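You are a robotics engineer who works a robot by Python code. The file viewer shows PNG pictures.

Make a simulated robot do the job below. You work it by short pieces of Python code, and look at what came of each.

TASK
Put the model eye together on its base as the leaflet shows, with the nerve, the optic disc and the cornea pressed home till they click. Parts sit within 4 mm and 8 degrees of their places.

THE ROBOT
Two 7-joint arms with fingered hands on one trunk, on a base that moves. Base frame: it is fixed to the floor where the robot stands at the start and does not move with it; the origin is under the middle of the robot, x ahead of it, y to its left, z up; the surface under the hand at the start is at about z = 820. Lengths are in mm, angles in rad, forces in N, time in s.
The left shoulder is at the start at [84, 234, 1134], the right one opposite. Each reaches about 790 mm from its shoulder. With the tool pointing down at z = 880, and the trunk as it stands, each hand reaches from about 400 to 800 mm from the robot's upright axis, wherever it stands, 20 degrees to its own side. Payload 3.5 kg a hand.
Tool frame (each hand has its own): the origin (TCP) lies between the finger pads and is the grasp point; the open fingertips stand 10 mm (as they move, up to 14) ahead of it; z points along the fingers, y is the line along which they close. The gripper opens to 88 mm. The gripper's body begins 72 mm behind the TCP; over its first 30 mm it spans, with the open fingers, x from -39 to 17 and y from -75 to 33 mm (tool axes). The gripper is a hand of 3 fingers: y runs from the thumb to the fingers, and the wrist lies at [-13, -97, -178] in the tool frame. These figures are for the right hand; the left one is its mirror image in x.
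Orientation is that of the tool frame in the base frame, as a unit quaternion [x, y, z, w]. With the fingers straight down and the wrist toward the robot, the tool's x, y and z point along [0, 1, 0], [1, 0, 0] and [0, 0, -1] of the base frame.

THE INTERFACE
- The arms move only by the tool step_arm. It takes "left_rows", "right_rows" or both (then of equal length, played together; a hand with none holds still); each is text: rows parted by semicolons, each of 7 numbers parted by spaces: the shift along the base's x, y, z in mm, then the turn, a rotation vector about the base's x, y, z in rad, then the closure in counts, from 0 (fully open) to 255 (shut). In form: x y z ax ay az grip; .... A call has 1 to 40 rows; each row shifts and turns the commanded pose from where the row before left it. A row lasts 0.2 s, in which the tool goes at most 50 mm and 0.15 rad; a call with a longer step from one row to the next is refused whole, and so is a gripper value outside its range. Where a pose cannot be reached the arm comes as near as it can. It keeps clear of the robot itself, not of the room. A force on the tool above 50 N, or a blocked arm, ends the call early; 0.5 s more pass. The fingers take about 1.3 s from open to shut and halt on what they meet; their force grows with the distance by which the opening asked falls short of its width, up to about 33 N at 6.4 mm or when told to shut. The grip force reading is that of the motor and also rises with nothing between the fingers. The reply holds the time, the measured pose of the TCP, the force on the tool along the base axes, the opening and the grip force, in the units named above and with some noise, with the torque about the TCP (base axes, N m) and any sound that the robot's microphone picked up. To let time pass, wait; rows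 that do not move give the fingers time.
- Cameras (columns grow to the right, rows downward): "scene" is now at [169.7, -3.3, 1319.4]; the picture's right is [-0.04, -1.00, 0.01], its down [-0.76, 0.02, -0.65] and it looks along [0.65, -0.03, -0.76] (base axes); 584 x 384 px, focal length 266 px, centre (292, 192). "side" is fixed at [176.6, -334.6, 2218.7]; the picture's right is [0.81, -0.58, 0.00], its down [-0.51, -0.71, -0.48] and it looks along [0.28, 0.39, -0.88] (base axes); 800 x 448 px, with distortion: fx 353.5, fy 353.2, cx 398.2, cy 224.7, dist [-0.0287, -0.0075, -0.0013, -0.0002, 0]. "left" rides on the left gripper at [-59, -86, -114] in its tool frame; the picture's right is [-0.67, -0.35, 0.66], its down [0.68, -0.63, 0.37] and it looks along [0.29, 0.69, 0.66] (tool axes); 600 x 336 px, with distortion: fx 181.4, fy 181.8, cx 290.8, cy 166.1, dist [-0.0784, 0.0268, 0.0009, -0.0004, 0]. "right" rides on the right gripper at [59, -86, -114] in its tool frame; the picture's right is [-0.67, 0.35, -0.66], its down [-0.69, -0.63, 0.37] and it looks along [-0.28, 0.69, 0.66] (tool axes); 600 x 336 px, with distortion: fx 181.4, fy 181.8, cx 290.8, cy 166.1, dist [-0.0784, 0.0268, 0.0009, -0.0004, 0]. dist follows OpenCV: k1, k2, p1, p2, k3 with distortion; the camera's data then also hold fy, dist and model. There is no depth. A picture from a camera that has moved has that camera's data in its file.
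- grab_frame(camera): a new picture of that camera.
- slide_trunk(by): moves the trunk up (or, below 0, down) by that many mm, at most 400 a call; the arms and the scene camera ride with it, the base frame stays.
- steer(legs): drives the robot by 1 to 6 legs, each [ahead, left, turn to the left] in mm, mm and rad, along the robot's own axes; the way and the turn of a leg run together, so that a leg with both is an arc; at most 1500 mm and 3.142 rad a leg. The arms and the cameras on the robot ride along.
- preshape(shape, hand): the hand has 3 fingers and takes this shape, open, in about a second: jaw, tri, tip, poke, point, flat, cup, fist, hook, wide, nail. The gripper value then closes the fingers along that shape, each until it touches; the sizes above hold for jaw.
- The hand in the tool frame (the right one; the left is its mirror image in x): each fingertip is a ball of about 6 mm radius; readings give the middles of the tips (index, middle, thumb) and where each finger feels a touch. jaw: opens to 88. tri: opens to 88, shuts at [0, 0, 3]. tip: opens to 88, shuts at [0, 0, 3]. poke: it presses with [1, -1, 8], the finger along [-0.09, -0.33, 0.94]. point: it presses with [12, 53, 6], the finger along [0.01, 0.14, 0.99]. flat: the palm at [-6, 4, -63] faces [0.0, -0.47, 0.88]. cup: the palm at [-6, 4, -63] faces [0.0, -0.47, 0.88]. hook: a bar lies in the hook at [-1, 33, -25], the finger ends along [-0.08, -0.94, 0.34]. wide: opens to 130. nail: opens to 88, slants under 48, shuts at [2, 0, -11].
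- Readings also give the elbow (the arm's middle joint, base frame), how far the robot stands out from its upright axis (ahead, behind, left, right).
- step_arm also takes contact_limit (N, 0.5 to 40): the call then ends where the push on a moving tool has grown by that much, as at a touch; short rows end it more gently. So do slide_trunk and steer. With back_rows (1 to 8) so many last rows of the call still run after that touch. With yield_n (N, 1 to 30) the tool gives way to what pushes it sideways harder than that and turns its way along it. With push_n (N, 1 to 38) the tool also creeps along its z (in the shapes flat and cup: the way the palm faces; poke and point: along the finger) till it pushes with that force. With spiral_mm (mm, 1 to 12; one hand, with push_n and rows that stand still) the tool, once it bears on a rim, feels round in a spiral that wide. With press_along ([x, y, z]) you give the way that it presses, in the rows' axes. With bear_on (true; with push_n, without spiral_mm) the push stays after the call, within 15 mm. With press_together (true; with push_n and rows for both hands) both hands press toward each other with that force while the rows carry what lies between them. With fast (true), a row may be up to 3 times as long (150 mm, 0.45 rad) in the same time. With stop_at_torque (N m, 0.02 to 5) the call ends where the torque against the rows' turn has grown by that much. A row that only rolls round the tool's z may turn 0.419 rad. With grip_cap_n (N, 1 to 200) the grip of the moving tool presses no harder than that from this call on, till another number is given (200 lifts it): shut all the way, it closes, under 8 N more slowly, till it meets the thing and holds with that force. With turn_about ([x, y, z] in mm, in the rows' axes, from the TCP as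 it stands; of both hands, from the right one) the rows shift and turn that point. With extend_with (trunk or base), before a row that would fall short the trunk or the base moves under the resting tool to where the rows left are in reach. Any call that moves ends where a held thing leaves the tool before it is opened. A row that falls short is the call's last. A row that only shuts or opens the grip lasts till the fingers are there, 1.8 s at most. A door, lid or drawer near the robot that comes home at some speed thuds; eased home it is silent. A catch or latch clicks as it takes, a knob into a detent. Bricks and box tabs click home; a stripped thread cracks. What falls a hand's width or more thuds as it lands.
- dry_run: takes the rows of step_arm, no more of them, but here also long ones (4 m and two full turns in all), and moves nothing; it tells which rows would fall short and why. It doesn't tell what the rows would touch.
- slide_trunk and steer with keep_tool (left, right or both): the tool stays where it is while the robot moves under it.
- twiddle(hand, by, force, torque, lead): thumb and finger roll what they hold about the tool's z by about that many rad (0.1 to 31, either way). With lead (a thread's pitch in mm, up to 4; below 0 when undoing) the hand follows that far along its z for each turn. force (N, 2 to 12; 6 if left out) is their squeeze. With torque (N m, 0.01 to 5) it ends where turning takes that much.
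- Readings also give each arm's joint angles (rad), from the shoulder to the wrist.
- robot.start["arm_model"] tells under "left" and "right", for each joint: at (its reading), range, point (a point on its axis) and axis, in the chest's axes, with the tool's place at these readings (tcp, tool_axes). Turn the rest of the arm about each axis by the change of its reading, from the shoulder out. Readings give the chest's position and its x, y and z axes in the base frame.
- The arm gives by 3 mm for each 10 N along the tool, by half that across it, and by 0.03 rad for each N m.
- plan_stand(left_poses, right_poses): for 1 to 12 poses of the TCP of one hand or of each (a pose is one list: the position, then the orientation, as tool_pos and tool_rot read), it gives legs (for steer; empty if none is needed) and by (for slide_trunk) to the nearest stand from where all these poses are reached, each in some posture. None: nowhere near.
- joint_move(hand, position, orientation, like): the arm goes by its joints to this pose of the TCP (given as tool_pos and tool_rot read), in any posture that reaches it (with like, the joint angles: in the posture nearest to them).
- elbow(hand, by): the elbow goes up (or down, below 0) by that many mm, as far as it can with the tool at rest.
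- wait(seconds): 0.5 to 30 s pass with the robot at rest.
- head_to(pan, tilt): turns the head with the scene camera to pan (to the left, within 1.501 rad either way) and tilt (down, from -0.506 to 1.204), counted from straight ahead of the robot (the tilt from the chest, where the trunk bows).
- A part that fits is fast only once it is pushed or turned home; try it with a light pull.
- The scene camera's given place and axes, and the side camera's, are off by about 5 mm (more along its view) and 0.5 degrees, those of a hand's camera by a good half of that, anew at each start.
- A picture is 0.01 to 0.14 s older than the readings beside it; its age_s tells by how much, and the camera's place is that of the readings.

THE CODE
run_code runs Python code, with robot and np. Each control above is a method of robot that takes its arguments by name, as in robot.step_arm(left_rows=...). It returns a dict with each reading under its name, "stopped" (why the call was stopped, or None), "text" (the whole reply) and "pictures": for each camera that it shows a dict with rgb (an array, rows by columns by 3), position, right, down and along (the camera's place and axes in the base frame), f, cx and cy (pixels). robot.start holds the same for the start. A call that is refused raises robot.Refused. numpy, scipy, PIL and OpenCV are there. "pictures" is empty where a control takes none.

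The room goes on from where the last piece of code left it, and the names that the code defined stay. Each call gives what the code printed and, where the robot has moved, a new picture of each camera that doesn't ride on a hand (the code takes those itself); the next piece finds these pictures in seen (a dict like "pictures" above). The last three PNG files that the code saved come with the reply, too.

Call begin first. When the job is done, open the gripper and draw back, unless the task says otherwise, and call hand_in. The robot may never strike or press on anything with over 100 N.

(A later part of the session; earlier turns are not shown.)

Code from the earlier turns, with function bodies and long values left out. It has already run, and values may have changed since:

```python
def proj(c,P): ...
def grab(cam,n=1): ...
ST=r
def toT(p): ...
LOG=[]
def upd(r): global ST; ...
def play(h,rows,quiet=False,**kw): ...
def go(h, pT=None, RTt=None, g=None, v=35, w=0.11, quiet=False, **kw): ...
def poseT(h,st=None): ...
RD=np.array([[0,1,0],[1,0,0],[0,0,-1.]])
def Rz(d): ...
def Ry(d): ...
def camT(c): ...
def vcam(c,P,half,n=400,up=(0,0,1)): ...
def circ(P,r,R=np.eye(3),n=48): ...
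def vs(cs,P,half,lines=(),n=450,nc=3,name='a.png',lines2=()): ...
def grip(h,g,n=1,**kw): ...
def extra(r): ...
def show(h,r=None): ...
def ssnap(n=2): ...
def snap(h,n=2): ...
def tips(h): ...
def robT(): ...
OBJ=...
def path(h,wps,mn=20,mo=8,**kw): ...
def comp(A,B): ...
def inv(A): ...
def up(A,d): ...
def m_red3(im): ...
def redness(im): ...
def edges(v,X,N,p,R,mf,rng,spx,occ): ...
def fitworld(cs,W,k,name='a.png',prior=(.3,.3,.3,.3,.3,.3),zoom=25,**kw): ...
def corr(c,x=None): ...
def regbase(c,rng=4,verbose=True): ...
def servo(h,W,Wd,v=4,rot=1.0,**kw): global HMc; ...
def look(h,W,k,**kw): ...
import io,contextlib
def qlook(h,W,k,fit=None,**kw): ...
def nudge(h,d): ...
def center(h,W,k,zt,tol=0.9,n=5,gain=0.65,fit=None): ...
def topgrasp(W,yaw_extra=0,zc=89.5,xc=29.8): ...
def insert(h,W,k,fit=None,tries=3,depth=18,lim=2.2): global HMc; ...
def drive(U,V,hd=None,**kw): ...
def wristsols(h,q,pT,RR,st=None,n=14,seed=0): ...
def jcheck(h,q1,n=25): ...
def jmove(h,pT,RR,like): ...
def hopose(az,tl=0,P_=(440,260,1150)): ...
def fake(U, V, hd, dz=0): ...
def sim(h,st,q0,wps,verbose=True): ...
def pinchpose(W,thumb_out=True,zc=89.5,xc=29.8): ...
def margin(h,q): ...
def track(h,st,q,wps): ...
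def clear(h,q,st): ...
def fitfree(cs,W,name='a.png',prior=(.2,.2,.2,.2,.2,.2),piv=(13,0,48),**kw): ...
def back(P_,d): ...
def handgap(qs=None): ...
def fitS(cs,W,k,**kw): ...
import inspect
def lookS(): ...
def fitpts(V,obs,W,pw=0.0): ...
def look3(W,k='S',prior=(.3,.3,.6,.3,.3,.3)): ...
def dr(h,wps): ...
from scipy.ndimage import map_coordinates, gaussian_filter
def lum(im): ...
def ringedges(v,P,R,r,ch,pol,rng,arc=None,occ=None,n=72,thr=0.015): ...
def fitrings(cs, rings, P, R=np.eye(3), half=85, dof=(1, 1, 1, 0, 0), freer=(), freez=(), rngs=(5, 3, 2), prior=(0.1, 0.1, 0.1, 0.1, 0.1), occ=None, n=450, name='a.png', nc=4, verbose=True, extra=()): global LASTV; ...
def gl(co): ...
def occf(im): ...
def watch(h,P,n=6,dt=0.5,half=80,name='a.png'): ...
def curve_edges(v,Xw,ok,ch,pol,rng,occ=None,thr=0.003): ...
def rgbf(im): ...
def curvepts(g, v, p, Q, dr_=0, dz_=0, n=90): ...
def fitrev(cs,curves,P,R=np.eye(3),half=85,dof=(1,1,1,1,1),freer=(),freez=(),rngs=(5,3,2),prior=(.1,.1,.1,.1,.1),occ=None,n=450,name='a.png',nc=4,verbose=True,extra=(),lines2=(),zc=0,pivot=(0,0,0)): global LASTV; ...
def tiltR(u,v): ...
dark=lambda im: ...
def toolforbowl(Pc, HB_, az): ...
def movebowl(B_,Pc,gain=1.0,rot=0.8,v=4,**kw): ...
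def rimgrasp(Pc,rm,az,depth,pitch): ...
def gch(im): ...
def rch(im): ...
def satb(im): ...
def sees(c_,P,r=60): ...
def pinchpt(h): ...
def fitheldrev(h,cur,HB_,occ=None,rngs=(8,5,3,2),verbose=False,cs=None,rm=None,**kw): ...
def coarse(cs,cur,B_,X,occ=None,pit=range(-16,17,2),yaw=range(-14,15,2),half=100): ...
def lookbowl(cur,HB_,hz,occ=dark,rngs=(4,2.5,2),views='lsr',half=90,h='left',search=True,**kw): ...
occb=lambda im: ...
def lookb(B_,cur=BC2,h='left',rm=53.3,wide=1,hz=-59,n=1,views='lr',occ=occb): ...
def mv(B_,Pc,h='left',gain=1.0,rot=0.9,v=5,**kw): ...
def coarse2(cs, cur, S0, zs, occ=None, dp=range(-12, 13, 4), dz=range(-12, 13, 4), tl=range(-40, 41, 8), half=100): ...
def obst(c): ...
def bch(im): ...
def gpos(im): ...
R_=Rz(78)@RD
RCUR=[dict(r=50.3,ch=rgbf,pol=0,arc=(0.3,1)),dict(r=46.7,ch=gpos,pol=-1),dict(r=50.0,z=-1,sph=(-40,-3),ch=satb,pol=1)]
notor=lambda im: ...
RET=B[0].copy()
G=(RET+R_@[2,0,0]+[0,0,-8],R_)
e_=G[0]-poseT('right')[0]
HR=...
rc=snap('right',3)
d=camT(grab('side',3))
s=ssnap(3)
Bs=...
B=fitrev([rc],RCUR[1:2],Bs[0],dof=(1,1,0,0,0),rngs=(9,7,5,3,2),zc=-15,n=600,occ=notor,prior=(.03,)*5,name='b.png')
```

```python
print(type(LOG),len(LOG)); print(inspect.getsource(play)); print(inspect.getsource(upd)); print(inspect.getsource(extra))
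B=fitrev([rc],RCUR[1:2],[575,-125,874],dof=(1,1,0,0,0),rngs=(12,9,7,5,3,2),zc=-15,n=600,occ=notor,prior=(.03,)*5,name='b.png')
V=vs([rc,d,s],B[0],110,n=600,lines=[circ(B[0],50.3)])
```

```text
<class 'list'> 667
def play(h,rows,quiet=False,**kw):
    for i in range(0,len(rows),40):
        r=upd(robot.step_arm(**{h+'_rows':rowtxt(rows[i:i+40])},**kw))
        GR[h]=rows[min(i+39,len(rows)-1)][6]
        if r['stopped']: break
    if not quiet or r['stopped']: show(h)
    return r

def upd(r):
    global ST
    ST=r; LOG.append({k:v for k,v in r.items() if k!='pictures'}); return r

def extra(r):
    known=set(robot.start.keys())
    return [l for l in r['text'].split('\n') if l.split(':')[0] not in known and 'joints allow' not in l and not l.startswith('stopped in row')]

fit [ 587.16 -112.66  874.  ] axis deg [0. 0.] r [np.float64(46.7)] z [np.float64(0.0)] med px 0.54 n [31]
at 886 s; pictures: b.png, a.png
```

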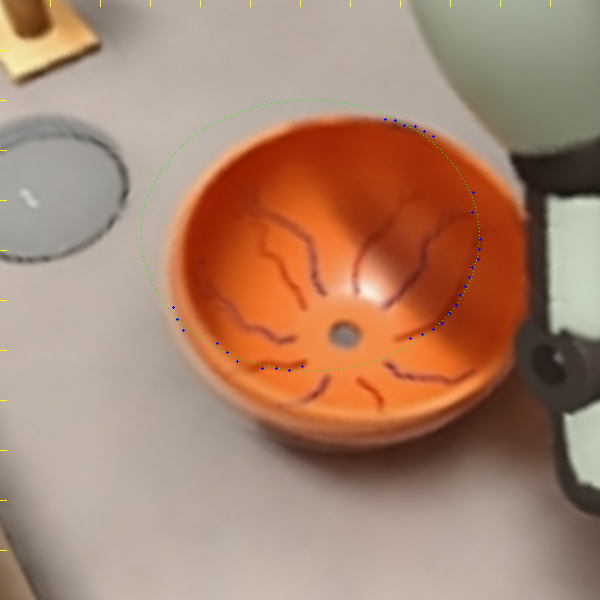

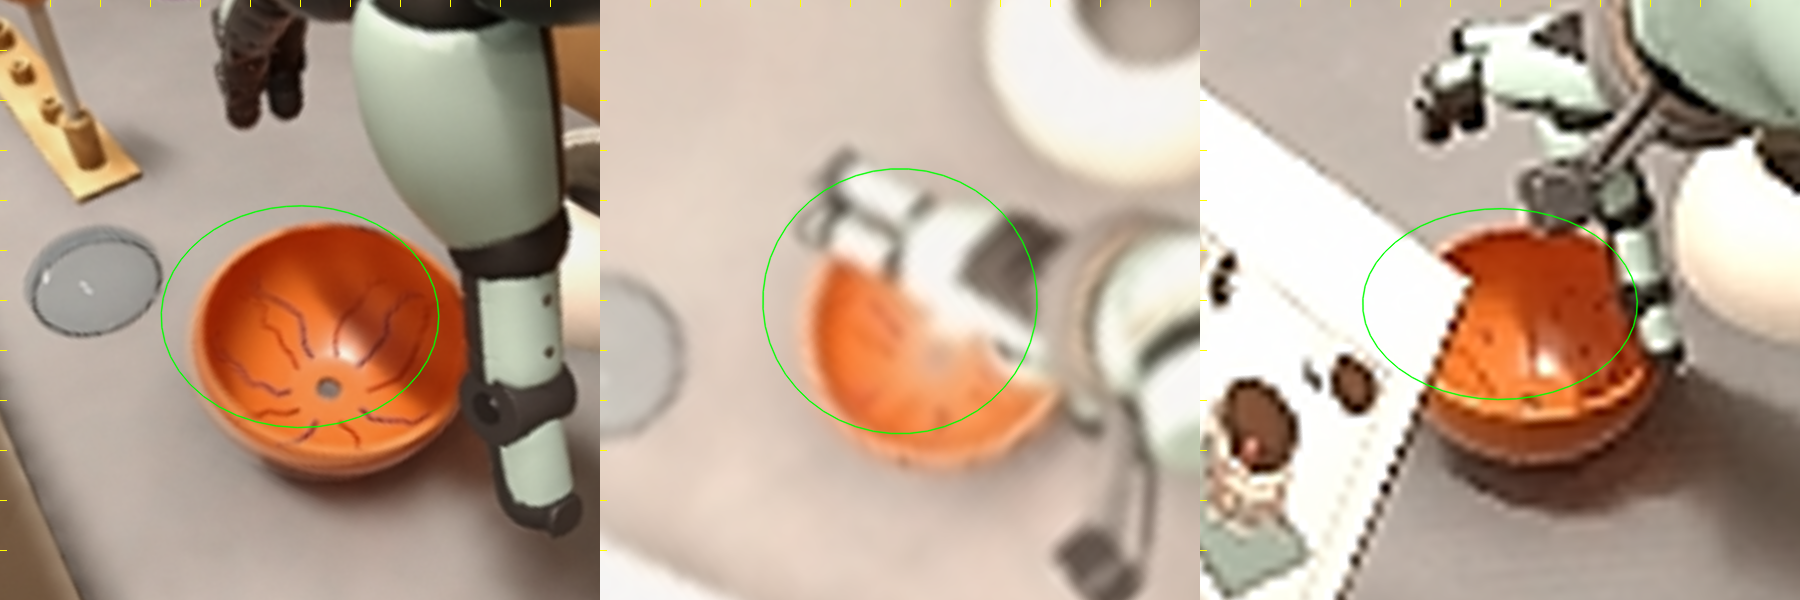

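```python
print([(r_['time'],r_['heard']) for r_ in LOG if 'heard' in r_])
def upd(r):
    global ST
    ST=r; LOG.append({k:v for k,v in r.items() if k!='pictures'})
    if 'heard' in r: print('HEARD',r['heard'],'at',r['time'])
    return r
upd(robot.wait(seconds=2))
path('right',[(np.array([570,-150,960.]),R_)],mn=15)
upd(robot.wait(seconds=0.5))
rc=snap('right',3); s=ssnap(2)
def findring(c_,P,cur,span=40,step=4,half=110):
    v=vcam(corr(c_),np.array(P,float),half,300); a=gaussian_filter(rgbf(v['rgb']),(1.5,1.5,0)); g=np.sqrt(np.minimum(np.sqrt((np.gradient(a,axis=0)**2+np.gradient(a,axis=1)**2).sum(2)),0.05)); best=(-1,None)
    for du in np.arange(-span,span+1,step):
        for dv in np.arange(-span,span+1,step):
            Pq=np.array(P,float)+[du,dv,0]; sc_=0
            for r_,z_ in cur:
                u=proj(v,circ(Pq+[0,0,z_],r_,n=60)); sc_+=map_coordinates(g,[u[:,1],u[:,0]],order=1).mean()
            if sc_>best[0]: best=(sc_,Pq)
    return best[1]
P_=findring(rc,[578,-135,874],[(47,0),(50,0)],step=2,span=30); print(P_)
B=fitrev([rc],RCUR[:2],P_,dof=(1,1,0,0,0),rngs=(4,3,2),zc=-15,n=600,occ=notor,prior=(.03,)*5,freer=(0,1),name='b.png')
B2=fitrev([rc,s],RCUR[:2],P_,dof=(1,1,1,1,1),rngs=(4,3,2),zc=-15,n=600,occ=notor,prior=(.03,)*5)
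```

```text
[(160.4, 'snap')]
right T [ 568.85 -151.24  961.4 ] F [ 0.31  0.72 -0.2 ] open 123.0 gf 0.0 elb [ 572. -527. 1056.]  
[ 592. -129.  874.]
fit [ 590.64 -128.04  874.  ] axis deg [0. 0.] r [np.float64(50.2), np.float64(47.1)] z [np.float64(0.0), np.float64(0.0)] med px 0.15 n [111]
fit [ 590.24 -128.16  874.79] axis deg [-0.53 -0.02] r [np.float64(50.3), np.float64(46.7)] z [np.float64(0.0), np.float64(0.0)] med px 0.21 n [118, 82]
at 890 s; pictures: scene, side, b.png, a.png
```

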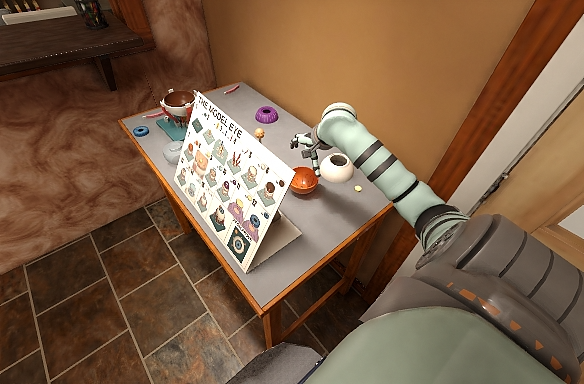

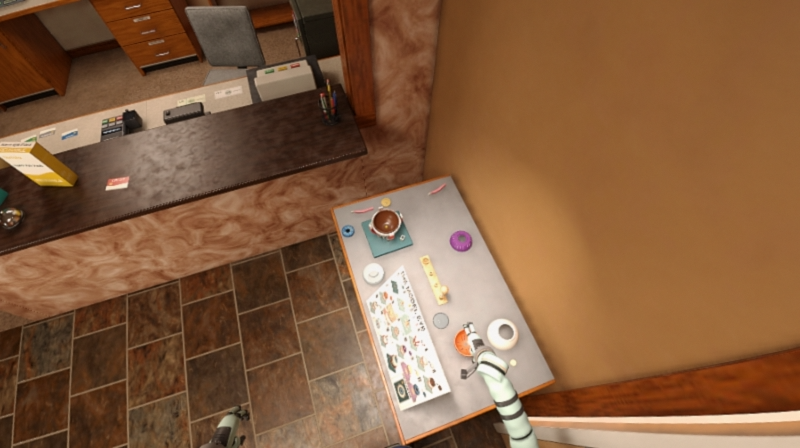

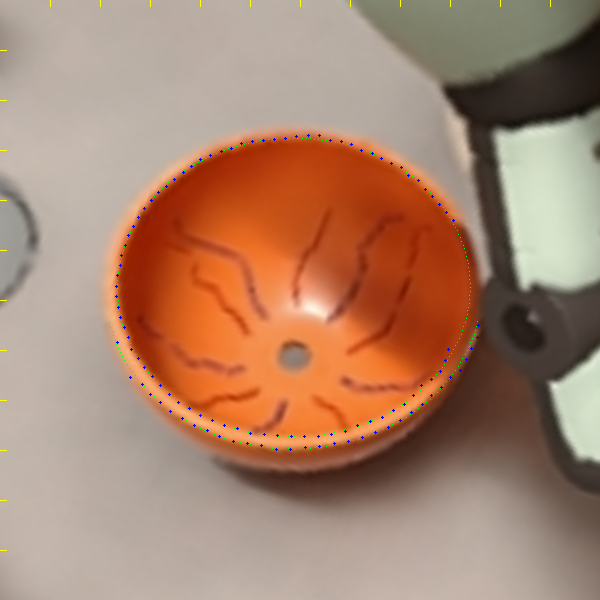

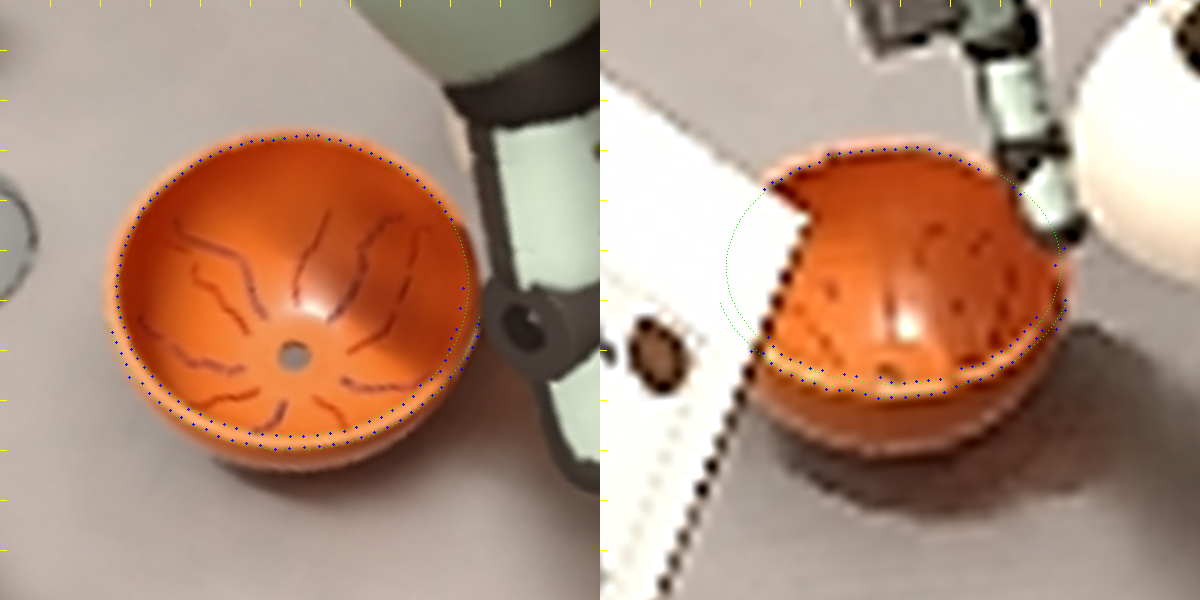

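```python
RET=np.array([590.4,-128.1,874.3]); OBJ['retina']=[590.4,-128.1,51,875]
RCUR=[dict(r=50.2,ch=rgbf,pol=0,arc=(0.3,1)),dict(r=47.0,ch=gpos,pol=-1)]
grip('right',150,n=2,grip_cap_n=200); print(ST['right_opening'],ST['right_fingertips'])
G=(RET+R_@[1,-1,0]+[0,0,-6],R_)
path('right',[up(G,25)],mn=15,v=15)
r=go('right',*G,v=5,contact_limit=3)
e_=G[0]-poseT('right')[0]
if np.linalg.norm(e_)>1.2: nudge('right',e_*0.7)
print(G[0]-poseT('right')[0])
for g in (130,120,112,105,98,91):
    grip('right',g,n=2); print(g,ST['right_opening'],ST['right_finger_force'],ST['right_fingertips'],ST.get('right_touch'),ST['right_mean force'])
    t=ST.get('right_touch')
    if t and t[2] is not None and (t[0] is not None or t[1] is not None): break
rc=snap('right',3); s=ssnap(3)
V=vs([rc,s],RET,85,n=600,lines=[circ(RET,50.3)],lines2=[circ(t,6) for t in tips('right')])
```

```text
53.1 [[5.0, 32.7, 4.0], [-9.2, 33.3, 2.7], [0.3, -34.7, 1.5]]
right T [ 590.73 -127.5   893.  ] F [ 0.34 -0.11  0.  ] open 53.1 gf 0.0 elb [ 554. -511. 1040.]  
right T [ 588.69 -129.77  868.3 ] F [-0.8  -1.17  0.  ] open 53.1 gf 0.1 elb [ 549. -516. 1038.]  
[0.52 0.9  0.  ]
130 64.4 0.0 [[5.1, 36.6, 3.8], [-8.3, 37.5, 2.7], [-0.4, -37.9, 2.4]] [None, [-10.4, 47.6, -2.4], [3.2, -45.2, 3.2]] [0.08, 0.21, 0.4]
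at 896 s; pictures: scene, side, a.png
```

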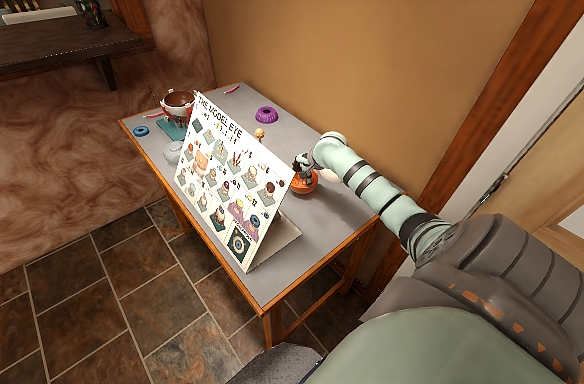

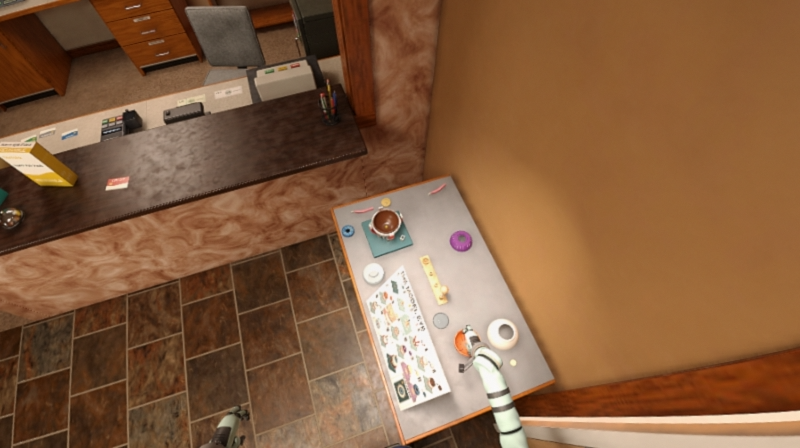

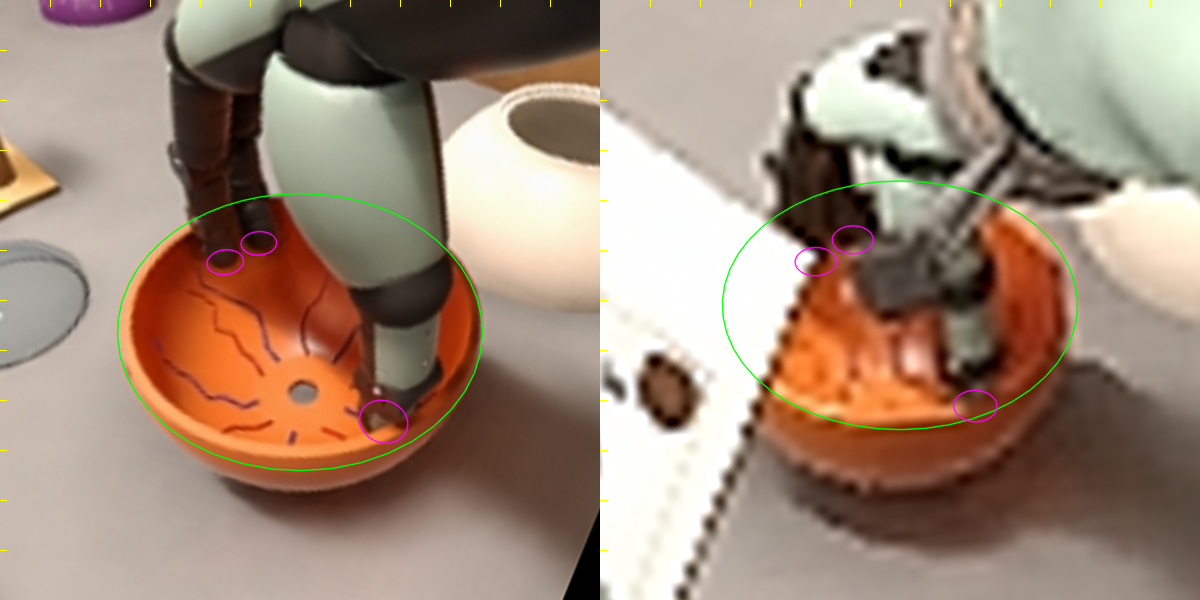

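```python
for g in (122,):
    grip('right',g,n=3); print(g,ST['right_opening'],ST['right_finger_force'],ST['right_fingertips'],ST.get('right_touch'),ST['right_mean force'])
HR=comp(inv(poseT('right')),(RET,np.eye(3)))
B,HR=fitheldrev('right',RCUR,HR,occ=notor,rngs=(5,3,2))
r=go('right',poseT('right')[0]+[0,0,8],None,v=2)
for i in range(5):
    upd(robot.wait(seconds=1.5)); B,HR=fitheldrev('right',RCUR,HR,occ=notor,rngs=(5,3,2)); print(ST['right_finger_force'],ST['right_opening'],ST['right_mean force'])
    if not ST.get('right_touch'): break
```

```text
122 67.4 0.1 [[4.3, 39.7, 3.2], [-8.9, 38.5, 2.6], [-0.3, -39.0, 3.6]] [None, [-9.7, 46.9, 0.9], [2.2, -45.8, -0.6]] [0.4, 0.12, 2.16]
  world [ 589.56 -130.38  878.23] axis [0.97 4.98] | tool [-1.92 -1.93 -8.83] [ 0.    0.09 -1.  ] pinch r 3.8 z -8.7 [None, [-9.7, 46.9, 0.9], [2.2, -45.8, -0.6]]
right T [ 588.78 -129.01  876.5 ] F [ 0.44 -0.08  0.  ] open 24.3 gf 0.0 elb [ 545. -513. 1035.]  
  world [ 592.42 -130.09  877.62] axis [-0.97  9.97] | tool [-3.75 -0.42 -1.31] [ 0.05  0.17 -0.98] pinch r 4.1 z -3.5 None
0.0 69.8 [-0.03, 0.09, -0.02]
at 900 s; pictures: scene, side, a.png
```

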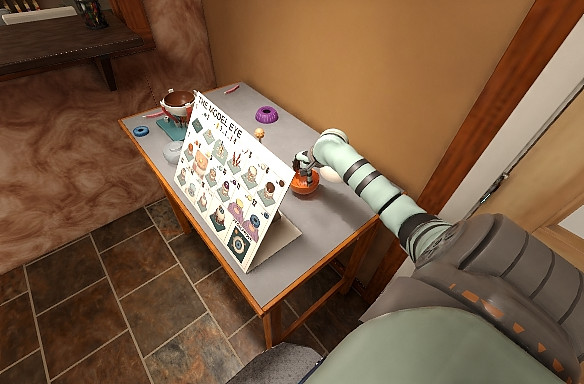

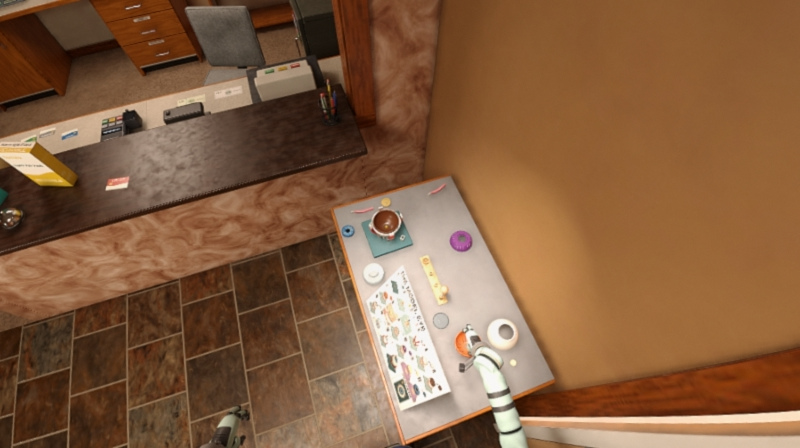

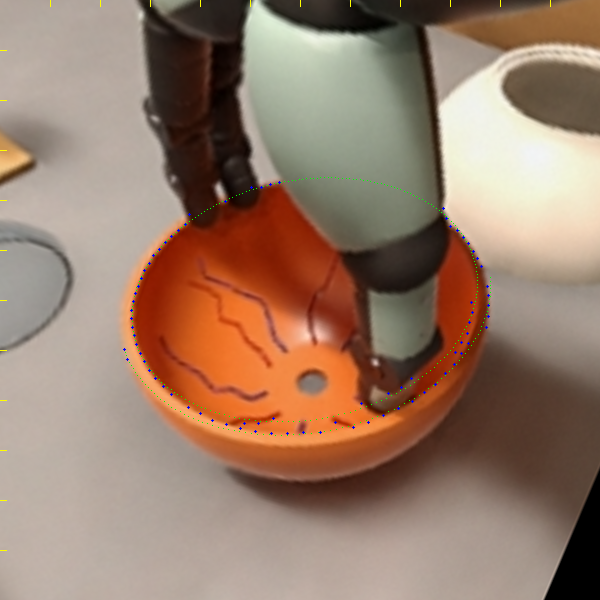

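```python
r=go('right',poseT('right')[0]+[0,0,25],None,v=10)
grip('right',20,n=2,grip_cap_n=6)
upd(robot.wait(seconds=0.5)); rc=snap('right',3)
B=fitrev([rc],RCUR,RET,dof=(1,1,0,0,0),rngs=(5,3,2),zc=-15,n=600,occ=notor,prior=(.03,)*5,name='b.png'); RET=B[0].copy()
G=(RET+R_@[2,0,0]+[0,0,-8.5],R_)
r=go('right',*up(G,10),v=6); r=go('right',*G,v=4,contact_limit=3)
e_=G[0]-poseT('right')[0]
if np.linalg.norm(e_)>1.0: nudge('right',e_*0.7)
print(G[0]-poseT('right')[0])
grip('right',50,n=2); grip('right',90,n=4); show('right'); print(ST['right_fingertips'])
HR=comp(inv(poseT('right')),(RET,np.eye(3)))
B,HR=fitheldrev('right',RCUR,HR,occ=notor,rngs=(5,3,2))
r=go('right',poseT('right')[0]+[0,0,8],None,v=2)
for i in range(6):
    upd(robot.wait(seconds=1.5)); B,HR=fitheldrev('right',RCUR,HR,occ=notor,rngs=(5,3,2)); print(ST['right_finger_force'],ST['right_opening'],ST['right_mean force'])
    t=ST.get('right_touch')
    if not t or any(a is None for a in t): break
```

```text
right T [ 588.57 -130.43  902.3 ] F [-0.11  0.38 -0.4 ] open 69.8 gf 0.0 elb [ 554. -513. 1042.]  
fit [ 592.82 -133.59  874.3 ] axis deg [0. 0.] r [np.float64(50.2), np.float64(47.0)] z [np.float64(0.0), np.float64(0.0)] med px 0.42 n [59]
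right T [ 592.03 -131.91  874.4 ] F [-0.19 -0.06 -1.  ] open 122.4 gf 0.1 elb [ 549. -516. 1033.]  
right T [ 590.19 -132.04  866.2 ] F [ 0.66 -0.12 -0.1 ] open 122.4 gf 0.1 elb [ 544. -516. 1030.]  
[1.38 1.05 0.  ]
right T [ 589.48 -133.5   866.2 ] F [-0.53  1.09  1.7 ] open 95.1 gf 5.8 elb [ 546. -519. 1032.]  ['left_mean force: [-0.07, 0.03, 0.06]', 'right_mean force: [-0.1, -0.02, 1.09]', 'right_touch: [[5.5, 48.3, -4.0], [-8.9, 48.9, -0.7], [-0.8, -48.4, -3.5]]']
[[4.6, 54.1, -0.5], [-10.3, 54.0, 0.0], [-0.3, -53.6, -1.1]]
  world [ 591.44 -134.57  877.86] axis [-0.04  1.36] | tool [ -2.17  -0.63 -11.66] [ 0.    0.02 -1.  ] pinch r 2.4 z -8.7 [[5.5, 48.3, -4.0], [-8.9, 48.9, -0.7], [-0.8, -48.4, -3.5]]
right T [ 590.96 -133.58  875.  ] F [ 1.29 -0.14 -0.9 ] open 95.0 gf 6.2 elb [ 548. -519. 1031.]  ['right_touch: [[5.0, 48.5, -2.8], [-9.2, 50.0, -0.4], [-1.3, -49.7, -3.1]]']
  world [ 592.63 -135.06  885.82] axis [-0.14  2.03] | tool [ -2.1   -1.13 -10.92] [ 0.01  0.03 -1.  ] pinch r 2.2 z -9.2 [[5.1, 49.2, -2.8], [-8.0, 48.8, -0.2], [-1.2, -50.9, -1.9]]
6.3 96.2 [-0.05, -0.04, -0.71]
  world [ 592.62 -135.01  885.81] axis [-0.14  2.03] | tool [ -2.13  -1.18 -10.9 ] [ 0.01  0.03 -1.  ] pinch r 2.5 z -9.3 [[5.6, 49.3, -2.4], [-7.9, 48.8, 0.8], [-0.7, -49.9, -2.3]]
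6.3 96.2 [-0.07, 0.27, -0.61]
  world [ 592.65 -134.93  885.68] axis [-0.2   1.95] | tool [ -2.14  -1.09 -10.77] [ 0.01  0.03 -1.  ] pinch r 2.4 z -9.2 [[5.6, 49.1, -3.2], [-8.1, 48.3, -0.3], [-0.7, -49.7, -1.4]]
5.8 96.2 [0.07, -0.13, -0.68]
  world [ 592.38 -135.51  885.68] axis [0.38 1.87] | tool [ -1.95  -1.62 -10.78] [-0.    0.03 -1.  ] pinch r 2.5 z -8.9 [[3.8, 49.0, -3.0], [-8.2, 49.4, 0.2], [-0.2, -49.8, -2.3]]
5.7 95.7 [0.08, 0.07, -0.79]
  world [ 593.   -135.22  885.44] axis [-0.2   1.91] | tool [ -2.49  -1.2  -10.53] [ 0.01  0.03 -1.  ] pinch r 2.7 z -8.7 [[4.3, 49.3, -3.0], [-8.7, 49.0, 0.0], [-1.2, -50.3, -2.1]]
5.8 95.6 [-0.05, -0.02, -0.6]
  world [ 592.86 -134.27  885.52] axis [-0.97  1.7 ] | tool [ -2.16  -0.31 -10.71] [ 0.02  0.03 -1.  ] pinch r 2.5 z -8.0 [[3.3, 50.0, -4.0], [-9.1, 49.5, -0.5], [0.2, -49.0, -3.1]]
5.4 96.1 [0.1, 0.21, -0.73]
at 920 s; pictures: scene, side, b.png, a.png
```

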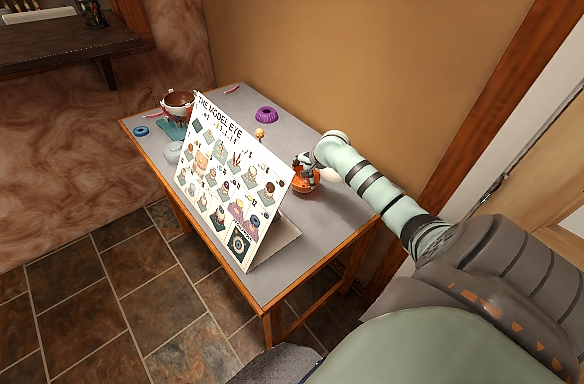

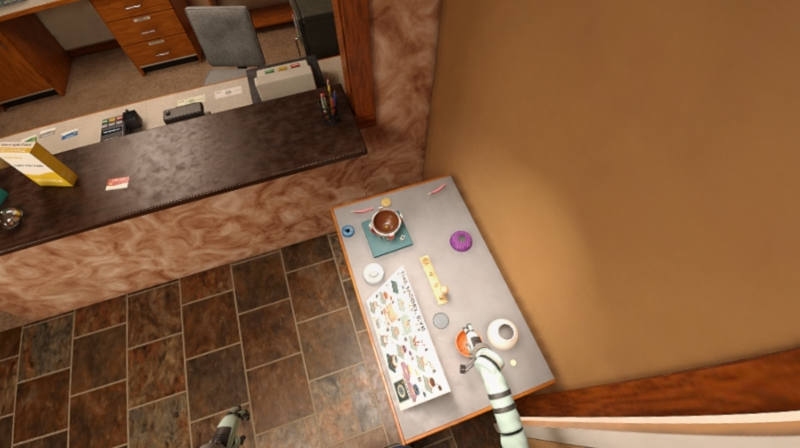

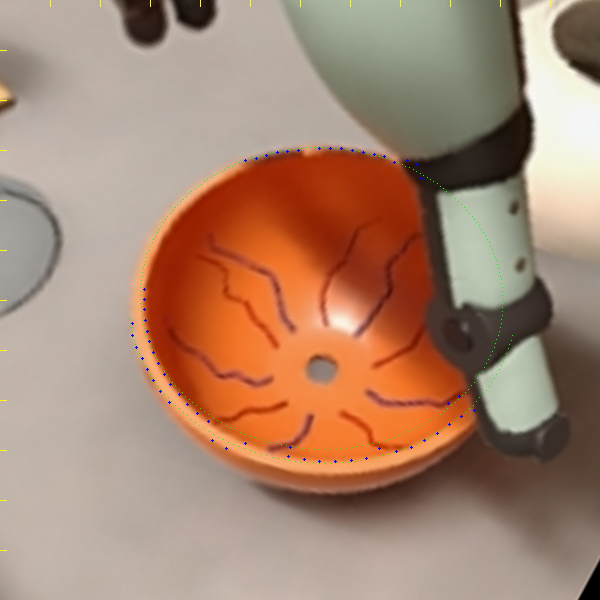

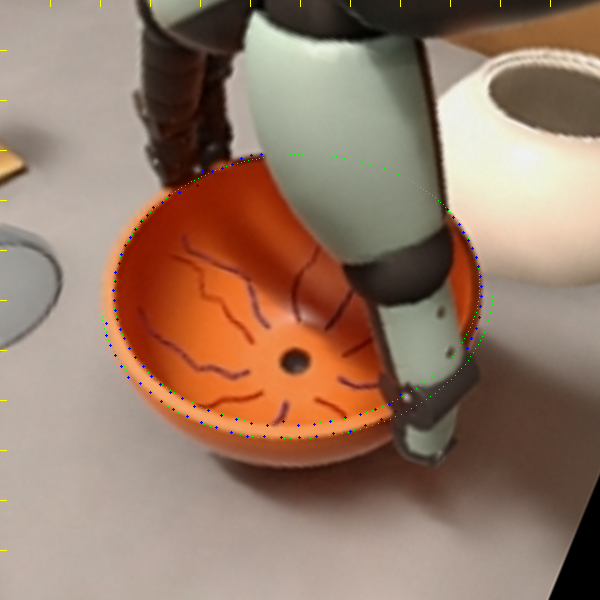

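```python
p0=poseT('right')[0]
for i in range(4):
    go('right',p0+[-10,-25,0],None,v=25,quiet=True); go('right',p0,None,v=25,quiet=True)
    upd(robot.wait(seconds=5)); B,HR=fitheldrev('right',RCUR,HR,occ=notor,rngs=(5,3,2)); print(ST['time'],ST['right_finger_force'],ST['right_opening'],ST['right_mean force'])
    t=ST.get('right_touch')
    if not t or any(a is None for a in t): break
```

```text
world [ 593.37 -134.42  885.91] axis [-1.72  2.08] | tool [ -2.3   -1.04 -10.71] [ 0.04  0.02 -1.  ] pinch r 2.7 z -8.7 [[3.9, 48.8, -3.1], [-8.5, 48.3, 0.0], [-0.5, -49.8, -2.3]]
927.2 6.2 96.0 [-0.03, -0.05, -0.53]
  world [ 592.6  -135.03  887.  ] axis [-1.93  2.5 ] | tool [ -2.44  -1.28 -10.59] [ 0.04  0.03 -1.  ] pinch r 3.0 z -8.9 [[5.6, 48.9, -2.7], [-8.9, 49.2, 0.4], [-1.3, -49.9, -2.0]]
934.0 6.1 94.8 [0.09, 0.02, -0.61]
  world [ 593.33 -134.97  884.11] axis [-1.31  1.99] | tool [ -2.19  -1.84 -11.  ] [ 0.03  0.02 -1.  ] pinch r 3.0 z -10.2 [[5.1, 48.9, -1.7], [-8.6, 49.0, 0.3], [0.0, -49.7, -0.7]]
940.8 6.0 95.8 [0.04, -0.05, -0.66]
  world [ 592.9  -134.11  885.22] axis [-3.02  1.75] | tool [ -3.42   0.16 -11.72] [ 0.06  0.01 -1.  ] pinch r 4.1 z -10.4 [[4.4, 50.3, -2.2], [-8.4, 50.7, 0.3], [-0.6, -48.8, -1.2]]
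947.5 5.8 96.7 [0.04, 0.05, -0.45]
at 948 s; pictures: scene, side, a.png
```

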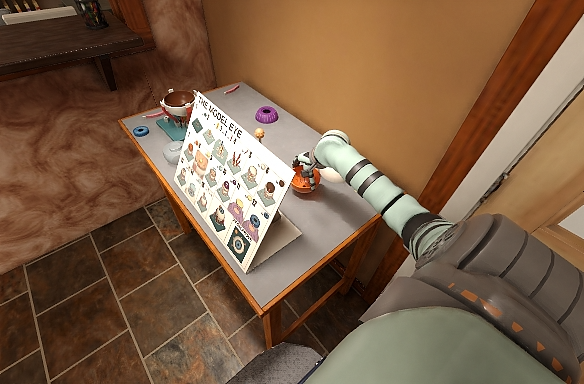

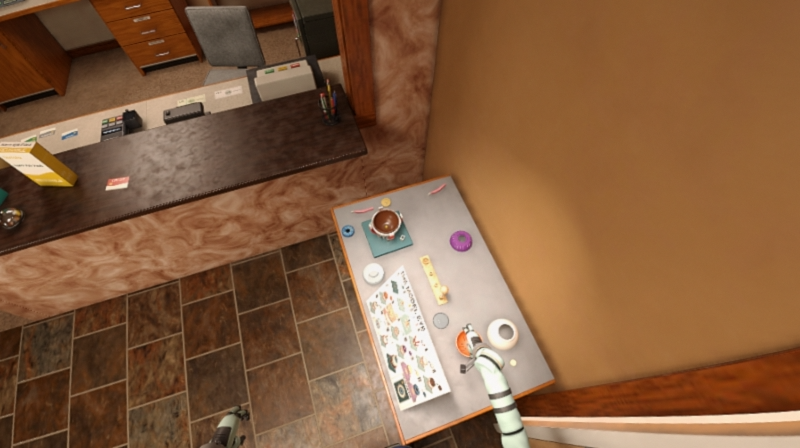

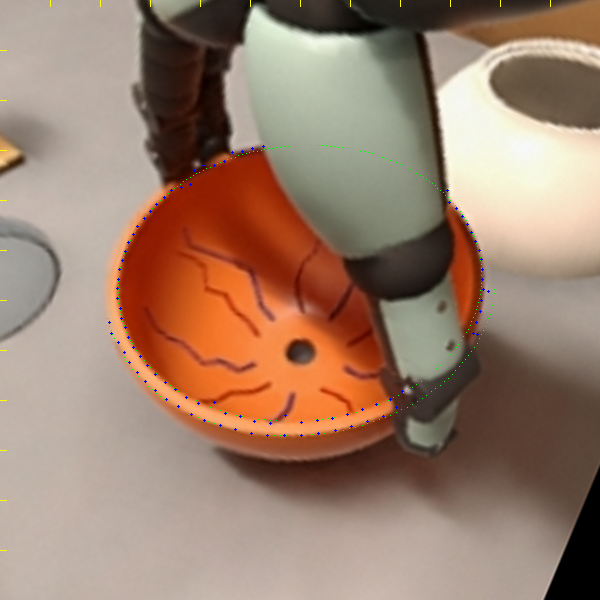

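```python
del OBJ['retina']; SKIP=set()
def relpose(ahead,left,z,yaw=0,pitch=0):
    u,v,a=robT(); return np.array([u,v,0])+Rz(a)@[ahead,left,z],Rz(a+yaw)@Ry(-pitch)@RD
wl=[relpose(430,250,1150,-10,15)]; dr('left',wl); path('left',wl,mn=40)
r=upd(robot.elbow(hand='left',by=-70)); print(ST['stands out'],toT(ST['left_elbow']))
p,R=poseT('right')
wr=[(p+[5,-10,110],R),(np.array([570,-200,1190.]),Rz(85)@RD),relpose(440,-280,1200,20)]
dr('right',wr); path('right',wr,mn=25,v=22,w=0.06)
B,HR=fitheldrev('right',RCUR,HR,occ=notor,rngs=(5,3,2)); print(ST['stands out'])
```

```text
every row is in reach
left T [-138.33 -190.19 1149.1 ] F [ 0.08  0.44 -0.7 ] open 27.8 gf 0.1 elb [-342. -439. 1092.]  ['right_touch: [[4.6, 50.1, -1.7], [-8.1, 49.8, -0.3], [-0.1, -49.4, -1.0]]']
[557.0, 262.0, 382.0, 524.0] [-208.49 -403.38 1022.5 ]
every row is in reach
right T [ 393.58 -182.29 1199.3 ] F [-0.33 -0.3  -0.1 ] open 95.4 gf 5.9 elb [ 608. -430. 1210.]  ['right_touch: [[4.6, 49.5, -0.9], [-9.3, 49.8, 0.8], [-1.1, -47.5, -0.7]]']
  world [ 395.68 -179.67 1205.46] axis [-4.52 -2.63] | tool [-2.86  1.77 -6.16] [ 0.09 -0.02 -1.  ] pinch r 3.5 z -5.5 [[4.6, 49.5, -0.9], [-9.3, 49.8, 0.8], [-1.1, -47.5, -0.7]]
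[511.0, 262.0, 381.0, 572.0]
at 958 s; pictures: scene, side, a.png
```

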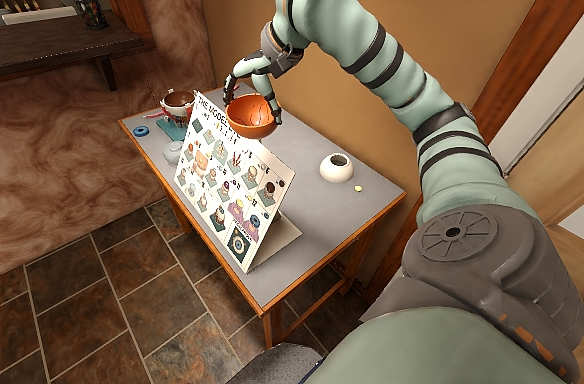

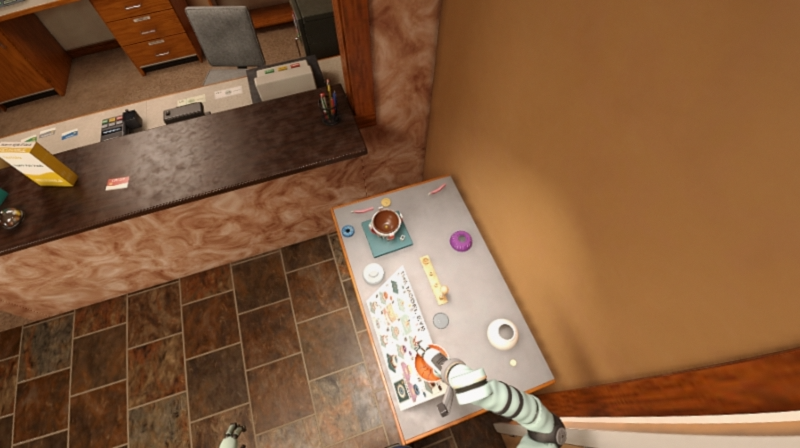

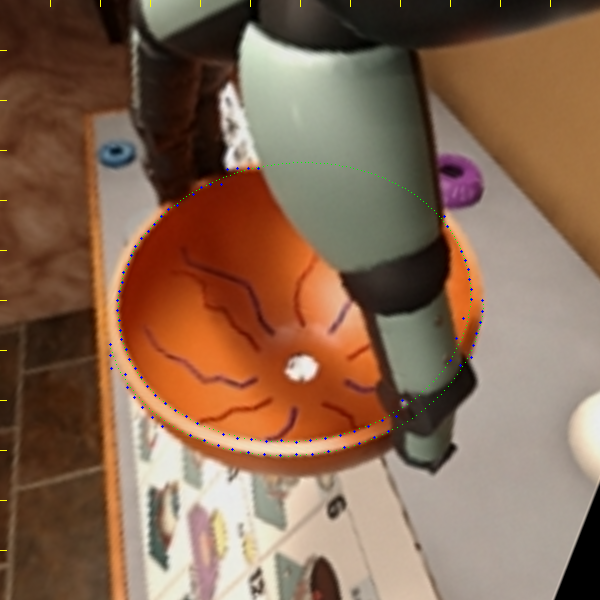

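```python
rc=snap('right',1); s=ssnap(1)
B,HR=fitheldrev('right',RCUR+[dict(r=50.3,z=-5,sph=(-45,-8),ch=rgbf,pol=0)],HR,occ=notor,rngs=(4,3,2),cs=[rc,s],half=75,lines2=[circ(t,6) for t in tips('right')])
print(ST['right_fingertips'])
```

```text
world [ 395.79 -179.4  1204.58] axis [-3.74 -2.79] | tool [-3.05  1.99 -5.28] [ 0.08 -0.02 -1.  ] pinch r 3.6 z -4.6 [[4.6, 49.5, -0.9], [-9.3, 49.8, 0.8], [-1.1, -47.5, -0.7]]
[[5.3, 54.0, 0.3], [-8.9, 54.4, 1.3], [-1.0, -52.8, -0.3]]
at 958 s; pictures: a.png
```

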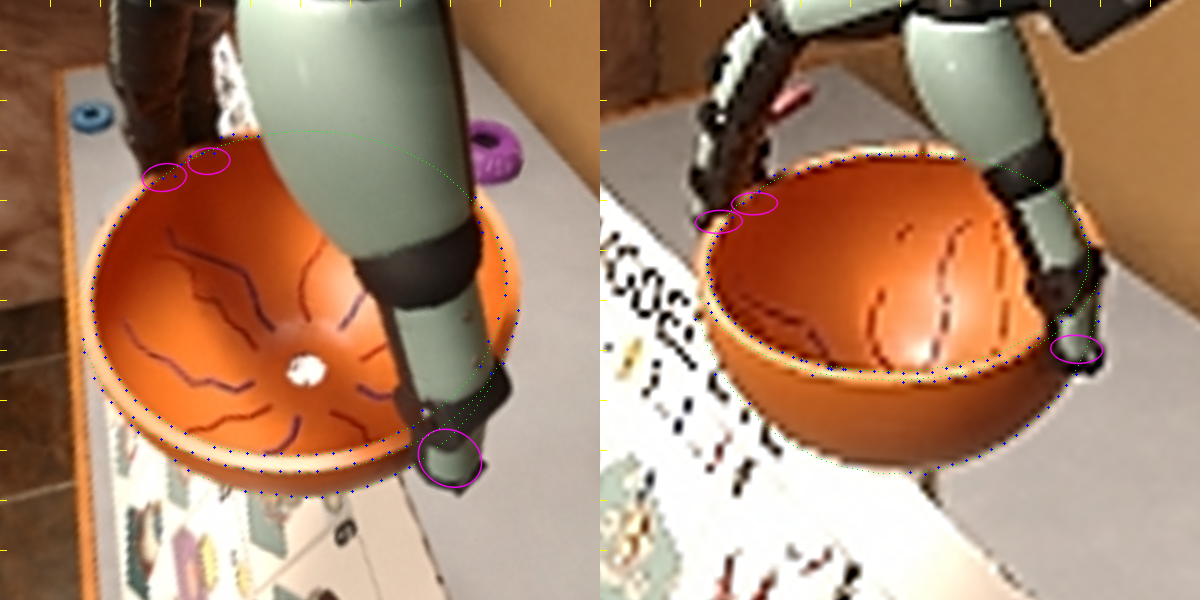

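```python
RC3=RCUR+[dict(r=50.3,z=-5,sph=(-45,-8),ch=rgbf,pol=0)]
def chk():
    global B,HR
    with contextlib.redirect_stdout(io.StringIO()):
        B,HR=fitheldrev('right',RC3,HR,occ=notor,rngs=(4,3,2),cs=[snap('right',1),ssnap(1)],half=75,lines2=[circ(t,6) for t in tips('right')])
    a=HR[1][:,2]; zr=lambda x,y: HR[0][2]-(a[0]*(x-HR[0][0])+a[1]*(y-HR[0][1]))/a[2]
    print('t',ST['time'],'tool',HR[0],a,'rim z at index/middle/thumb %.1f %.1f %.1f'%(zr(5,50),zr(-9,50),zr(0,-50)),ST.get('right_touch'),ST['right_opening'])
wr=[(np.array([570,-200,1190.]),Rz(85)@RD),(np.array([600,-170,1000.]),Rz(78)@RD),(np.array([600,-170,880.]),Rz(78)@RD)]
path('right',wr,mn=20,v=22,w=0.06); chk()
for k in range(2):
    upd(robot.steer(legs=[[-70,0,0],[70,0,0],[0,30,0],[0,-30,0],[0,0,0.05],[0,0,-0.05]])); print(robT(),poseT('right')[0]); chk()
```

```text
right T [ 600.83 -170.29  878.8 ] F [-1.01 -0.82 -1.  ] open 95.5 gf 5.6 elb [ 551. -551. 1029.]  ['right_touch: [[4.1, 50.3, -0.6], [-8.9, 50.6, -0.2], [-0.7, -48.3, -0.9]]']
t 964.5 tool [-4.4   2.28 -5.7 ] [ 0.11 -0.03 -0.99] rim z at index/middle/thumb -6.1 -7.6 -3.7 [[4.1, 50.3, -0.6], [-8.9, 50.6, -0.2], [-0.7, -48.3, -0.9]] 95.5
[ 111.89 -621.7    89.57] [ 601.36 -166.8   878.2 ]
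t 968.2 tool [-3.29  2.14 -5.73] [ 0.15 -0.02 -0.99] rim z at index/middle/thumb -5.6 -7.7 -4.1 [[4.2, 50.4, -1.2], [-9.0, 50.4, -0.1], [-0.1, -48.3, -0.8]] 94.6
[ 112.65 -618.98   89.74] [ 596.61 -163.4   879.5 ]
t 971.6 tool [-3.98  2.42 -5.51] [ 0.12 -0.03 -0.99] rim z at index/middle/thumb -6.0 -7.7 -3.3 [[5.5, 49.7, -0.9], [-8.1, 50.0, 0.3], [-1.1, -48.5, -0.9]] 95.7
at 972 s; pictures: scene, side, a.png
```

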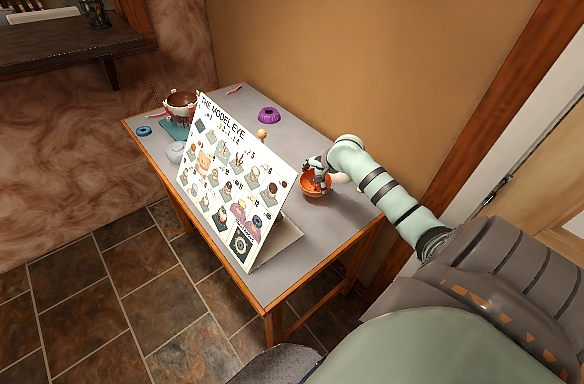

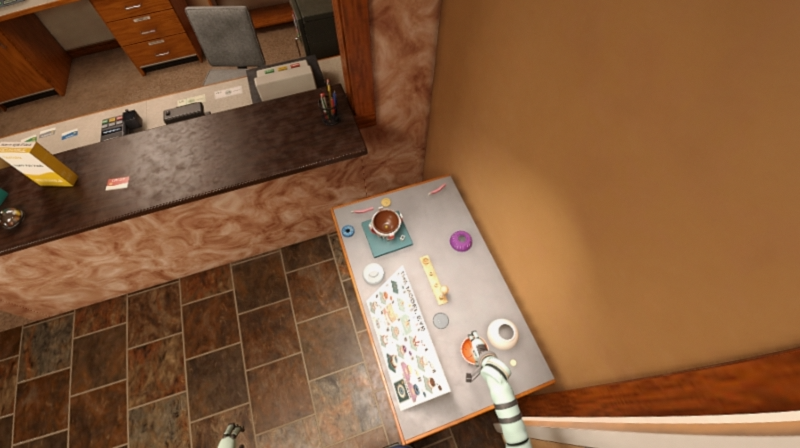

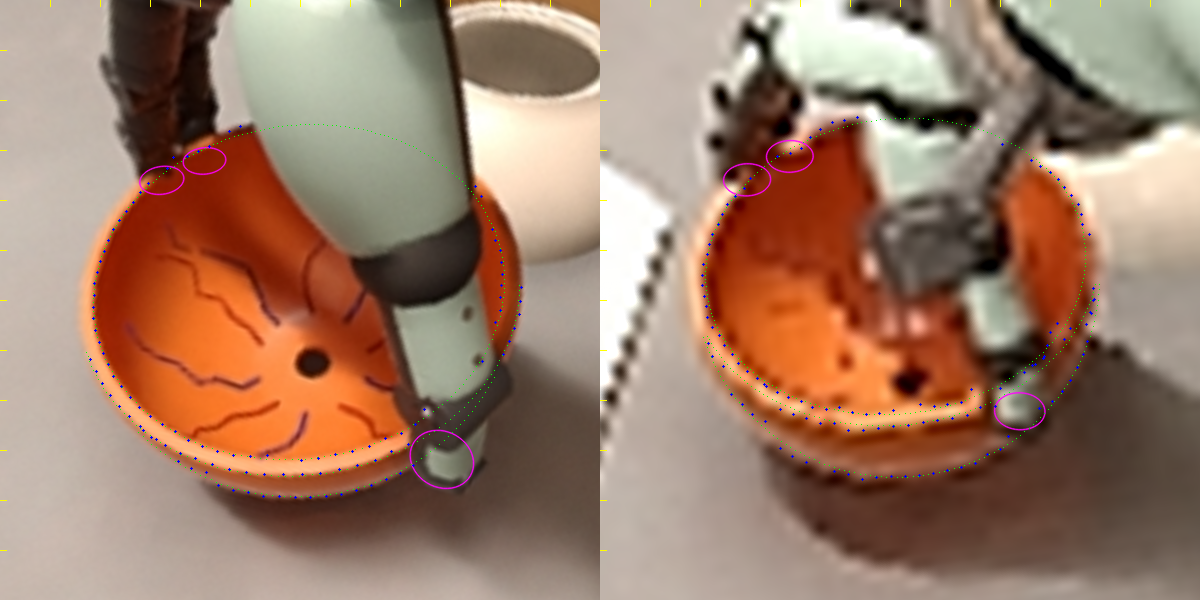

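```python
r=go('right',poseT('right')[0]*[1,1,0]+[0,0,868.5],None,v=3,contact_limit=2.5)
grip('right',40,n=3); upd(robot.wait(seconds=1.5))
rc=snap('right',2); s=ssnap(2)
B=fitrev([rc,s],RC3,B[0]*[1,1,0]+[0,0,874.5],dof=(1,1,0,0,0),rngs=(6,4,3,2),zc=-15,n=600,occ=notor,prior=(.03,)*5,name='b.png'); RET=B[0].copy()
R_=poseT('right')[1]; R_=Rz(78)@RD
G=(RET+R_@[2,0,0]+[0,0,-8.5],R_)
r=go('right',*G,v=3,contact_limit=3)
e_=G[0]-poseT('right')[0]
if np.linalg.norm(e_)>1.0: nudge('right',e_*0.7)
print(G[0]-poseT('right')[0])
grip('right',50,n=2); grip('right',90,n=4); show('right')
HR=comp(inv(poseT('right')),(RET,np.eye(3))); chk()
r=go('right',poseT('right')[0]+[0,0,12],None,v=3); upd(robot.wait(seconds=1)); chk()
```

```text
right T [ 597.79 -162.11  869.8 ] F [0.56 0.58 1.2 ] open 95.7 gf 5.7 elb [ 548. -546. 1025.]  ['right_touch: [[5.4, 49.8, -1.2], [-7.4, 50.7, -0.7], [-0.4, -48.2, -0.6]]']
fit [ 609.23 -163.69  874.5 ] axis deg [0. 0.] r [np.float64(50.2), np.float64(47.0), np.float64(50.3)] z [np.float64(0.0), np.float64(0.0), np.float64(-5.0)] med px 0.3 n [112, 101]
right T [ 606.95 -164.53  865.9 ] F [ 0.88 -0.16  0.2 ] open 109.7 gf 0.1 elb [ 550. -548. 1028.]  
[ 0.41  0.23 -0.6 ]
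right T [ 606.53 -162.77  866.8 ] F [ 0.78 -0.19  1.7 ] open 98.5 gf 5.4 elb [ 553. -546. 1027.]  ['left_mean force: [-0.09, 0.01, 0.15]', 'right_mean force: [0.12, 0.16, 1.46]', 'right_touch: [[5.6, 49.5, -3.3], [-9.0, 49.6, -1.3], [-0.2, -49.1, -2.4]]']
t 980.7 tool [-3.25  1.78 -6.9 ] [-0.02  0.   -1.  ] rim z at index/middle/thumb -6.8 -6.5 -7.2 [[5.6, 49.5, -3.3], [-9.0, 49.6, -1.3], [-0.2, -49.1, -2.4]] 98.5
right T [ 607.8  -163.55  878.2 ] F [ 0.   0.  -0.9] open 98.1 gf 6.1 elb [ 552. -546. 1031.]  ['right_touch: [[5.3, 50.0, -2.1], [-9.9, 49.5, -1.0], [-0.1, -49.4, -0.7]]']
t 982.9 tool [-2.24  2.47 -6.04] [-0.  0. -1.] rim z at index/middle/thumb -5.8 -5.8 -6.3 [[5.4, 51.6, -1.4], [-8.5, 50.2, -0.4], [0.5, -49.0, -1.2]] 98.1
at 983 s; pictures: scene, side, b.png, a.png
```

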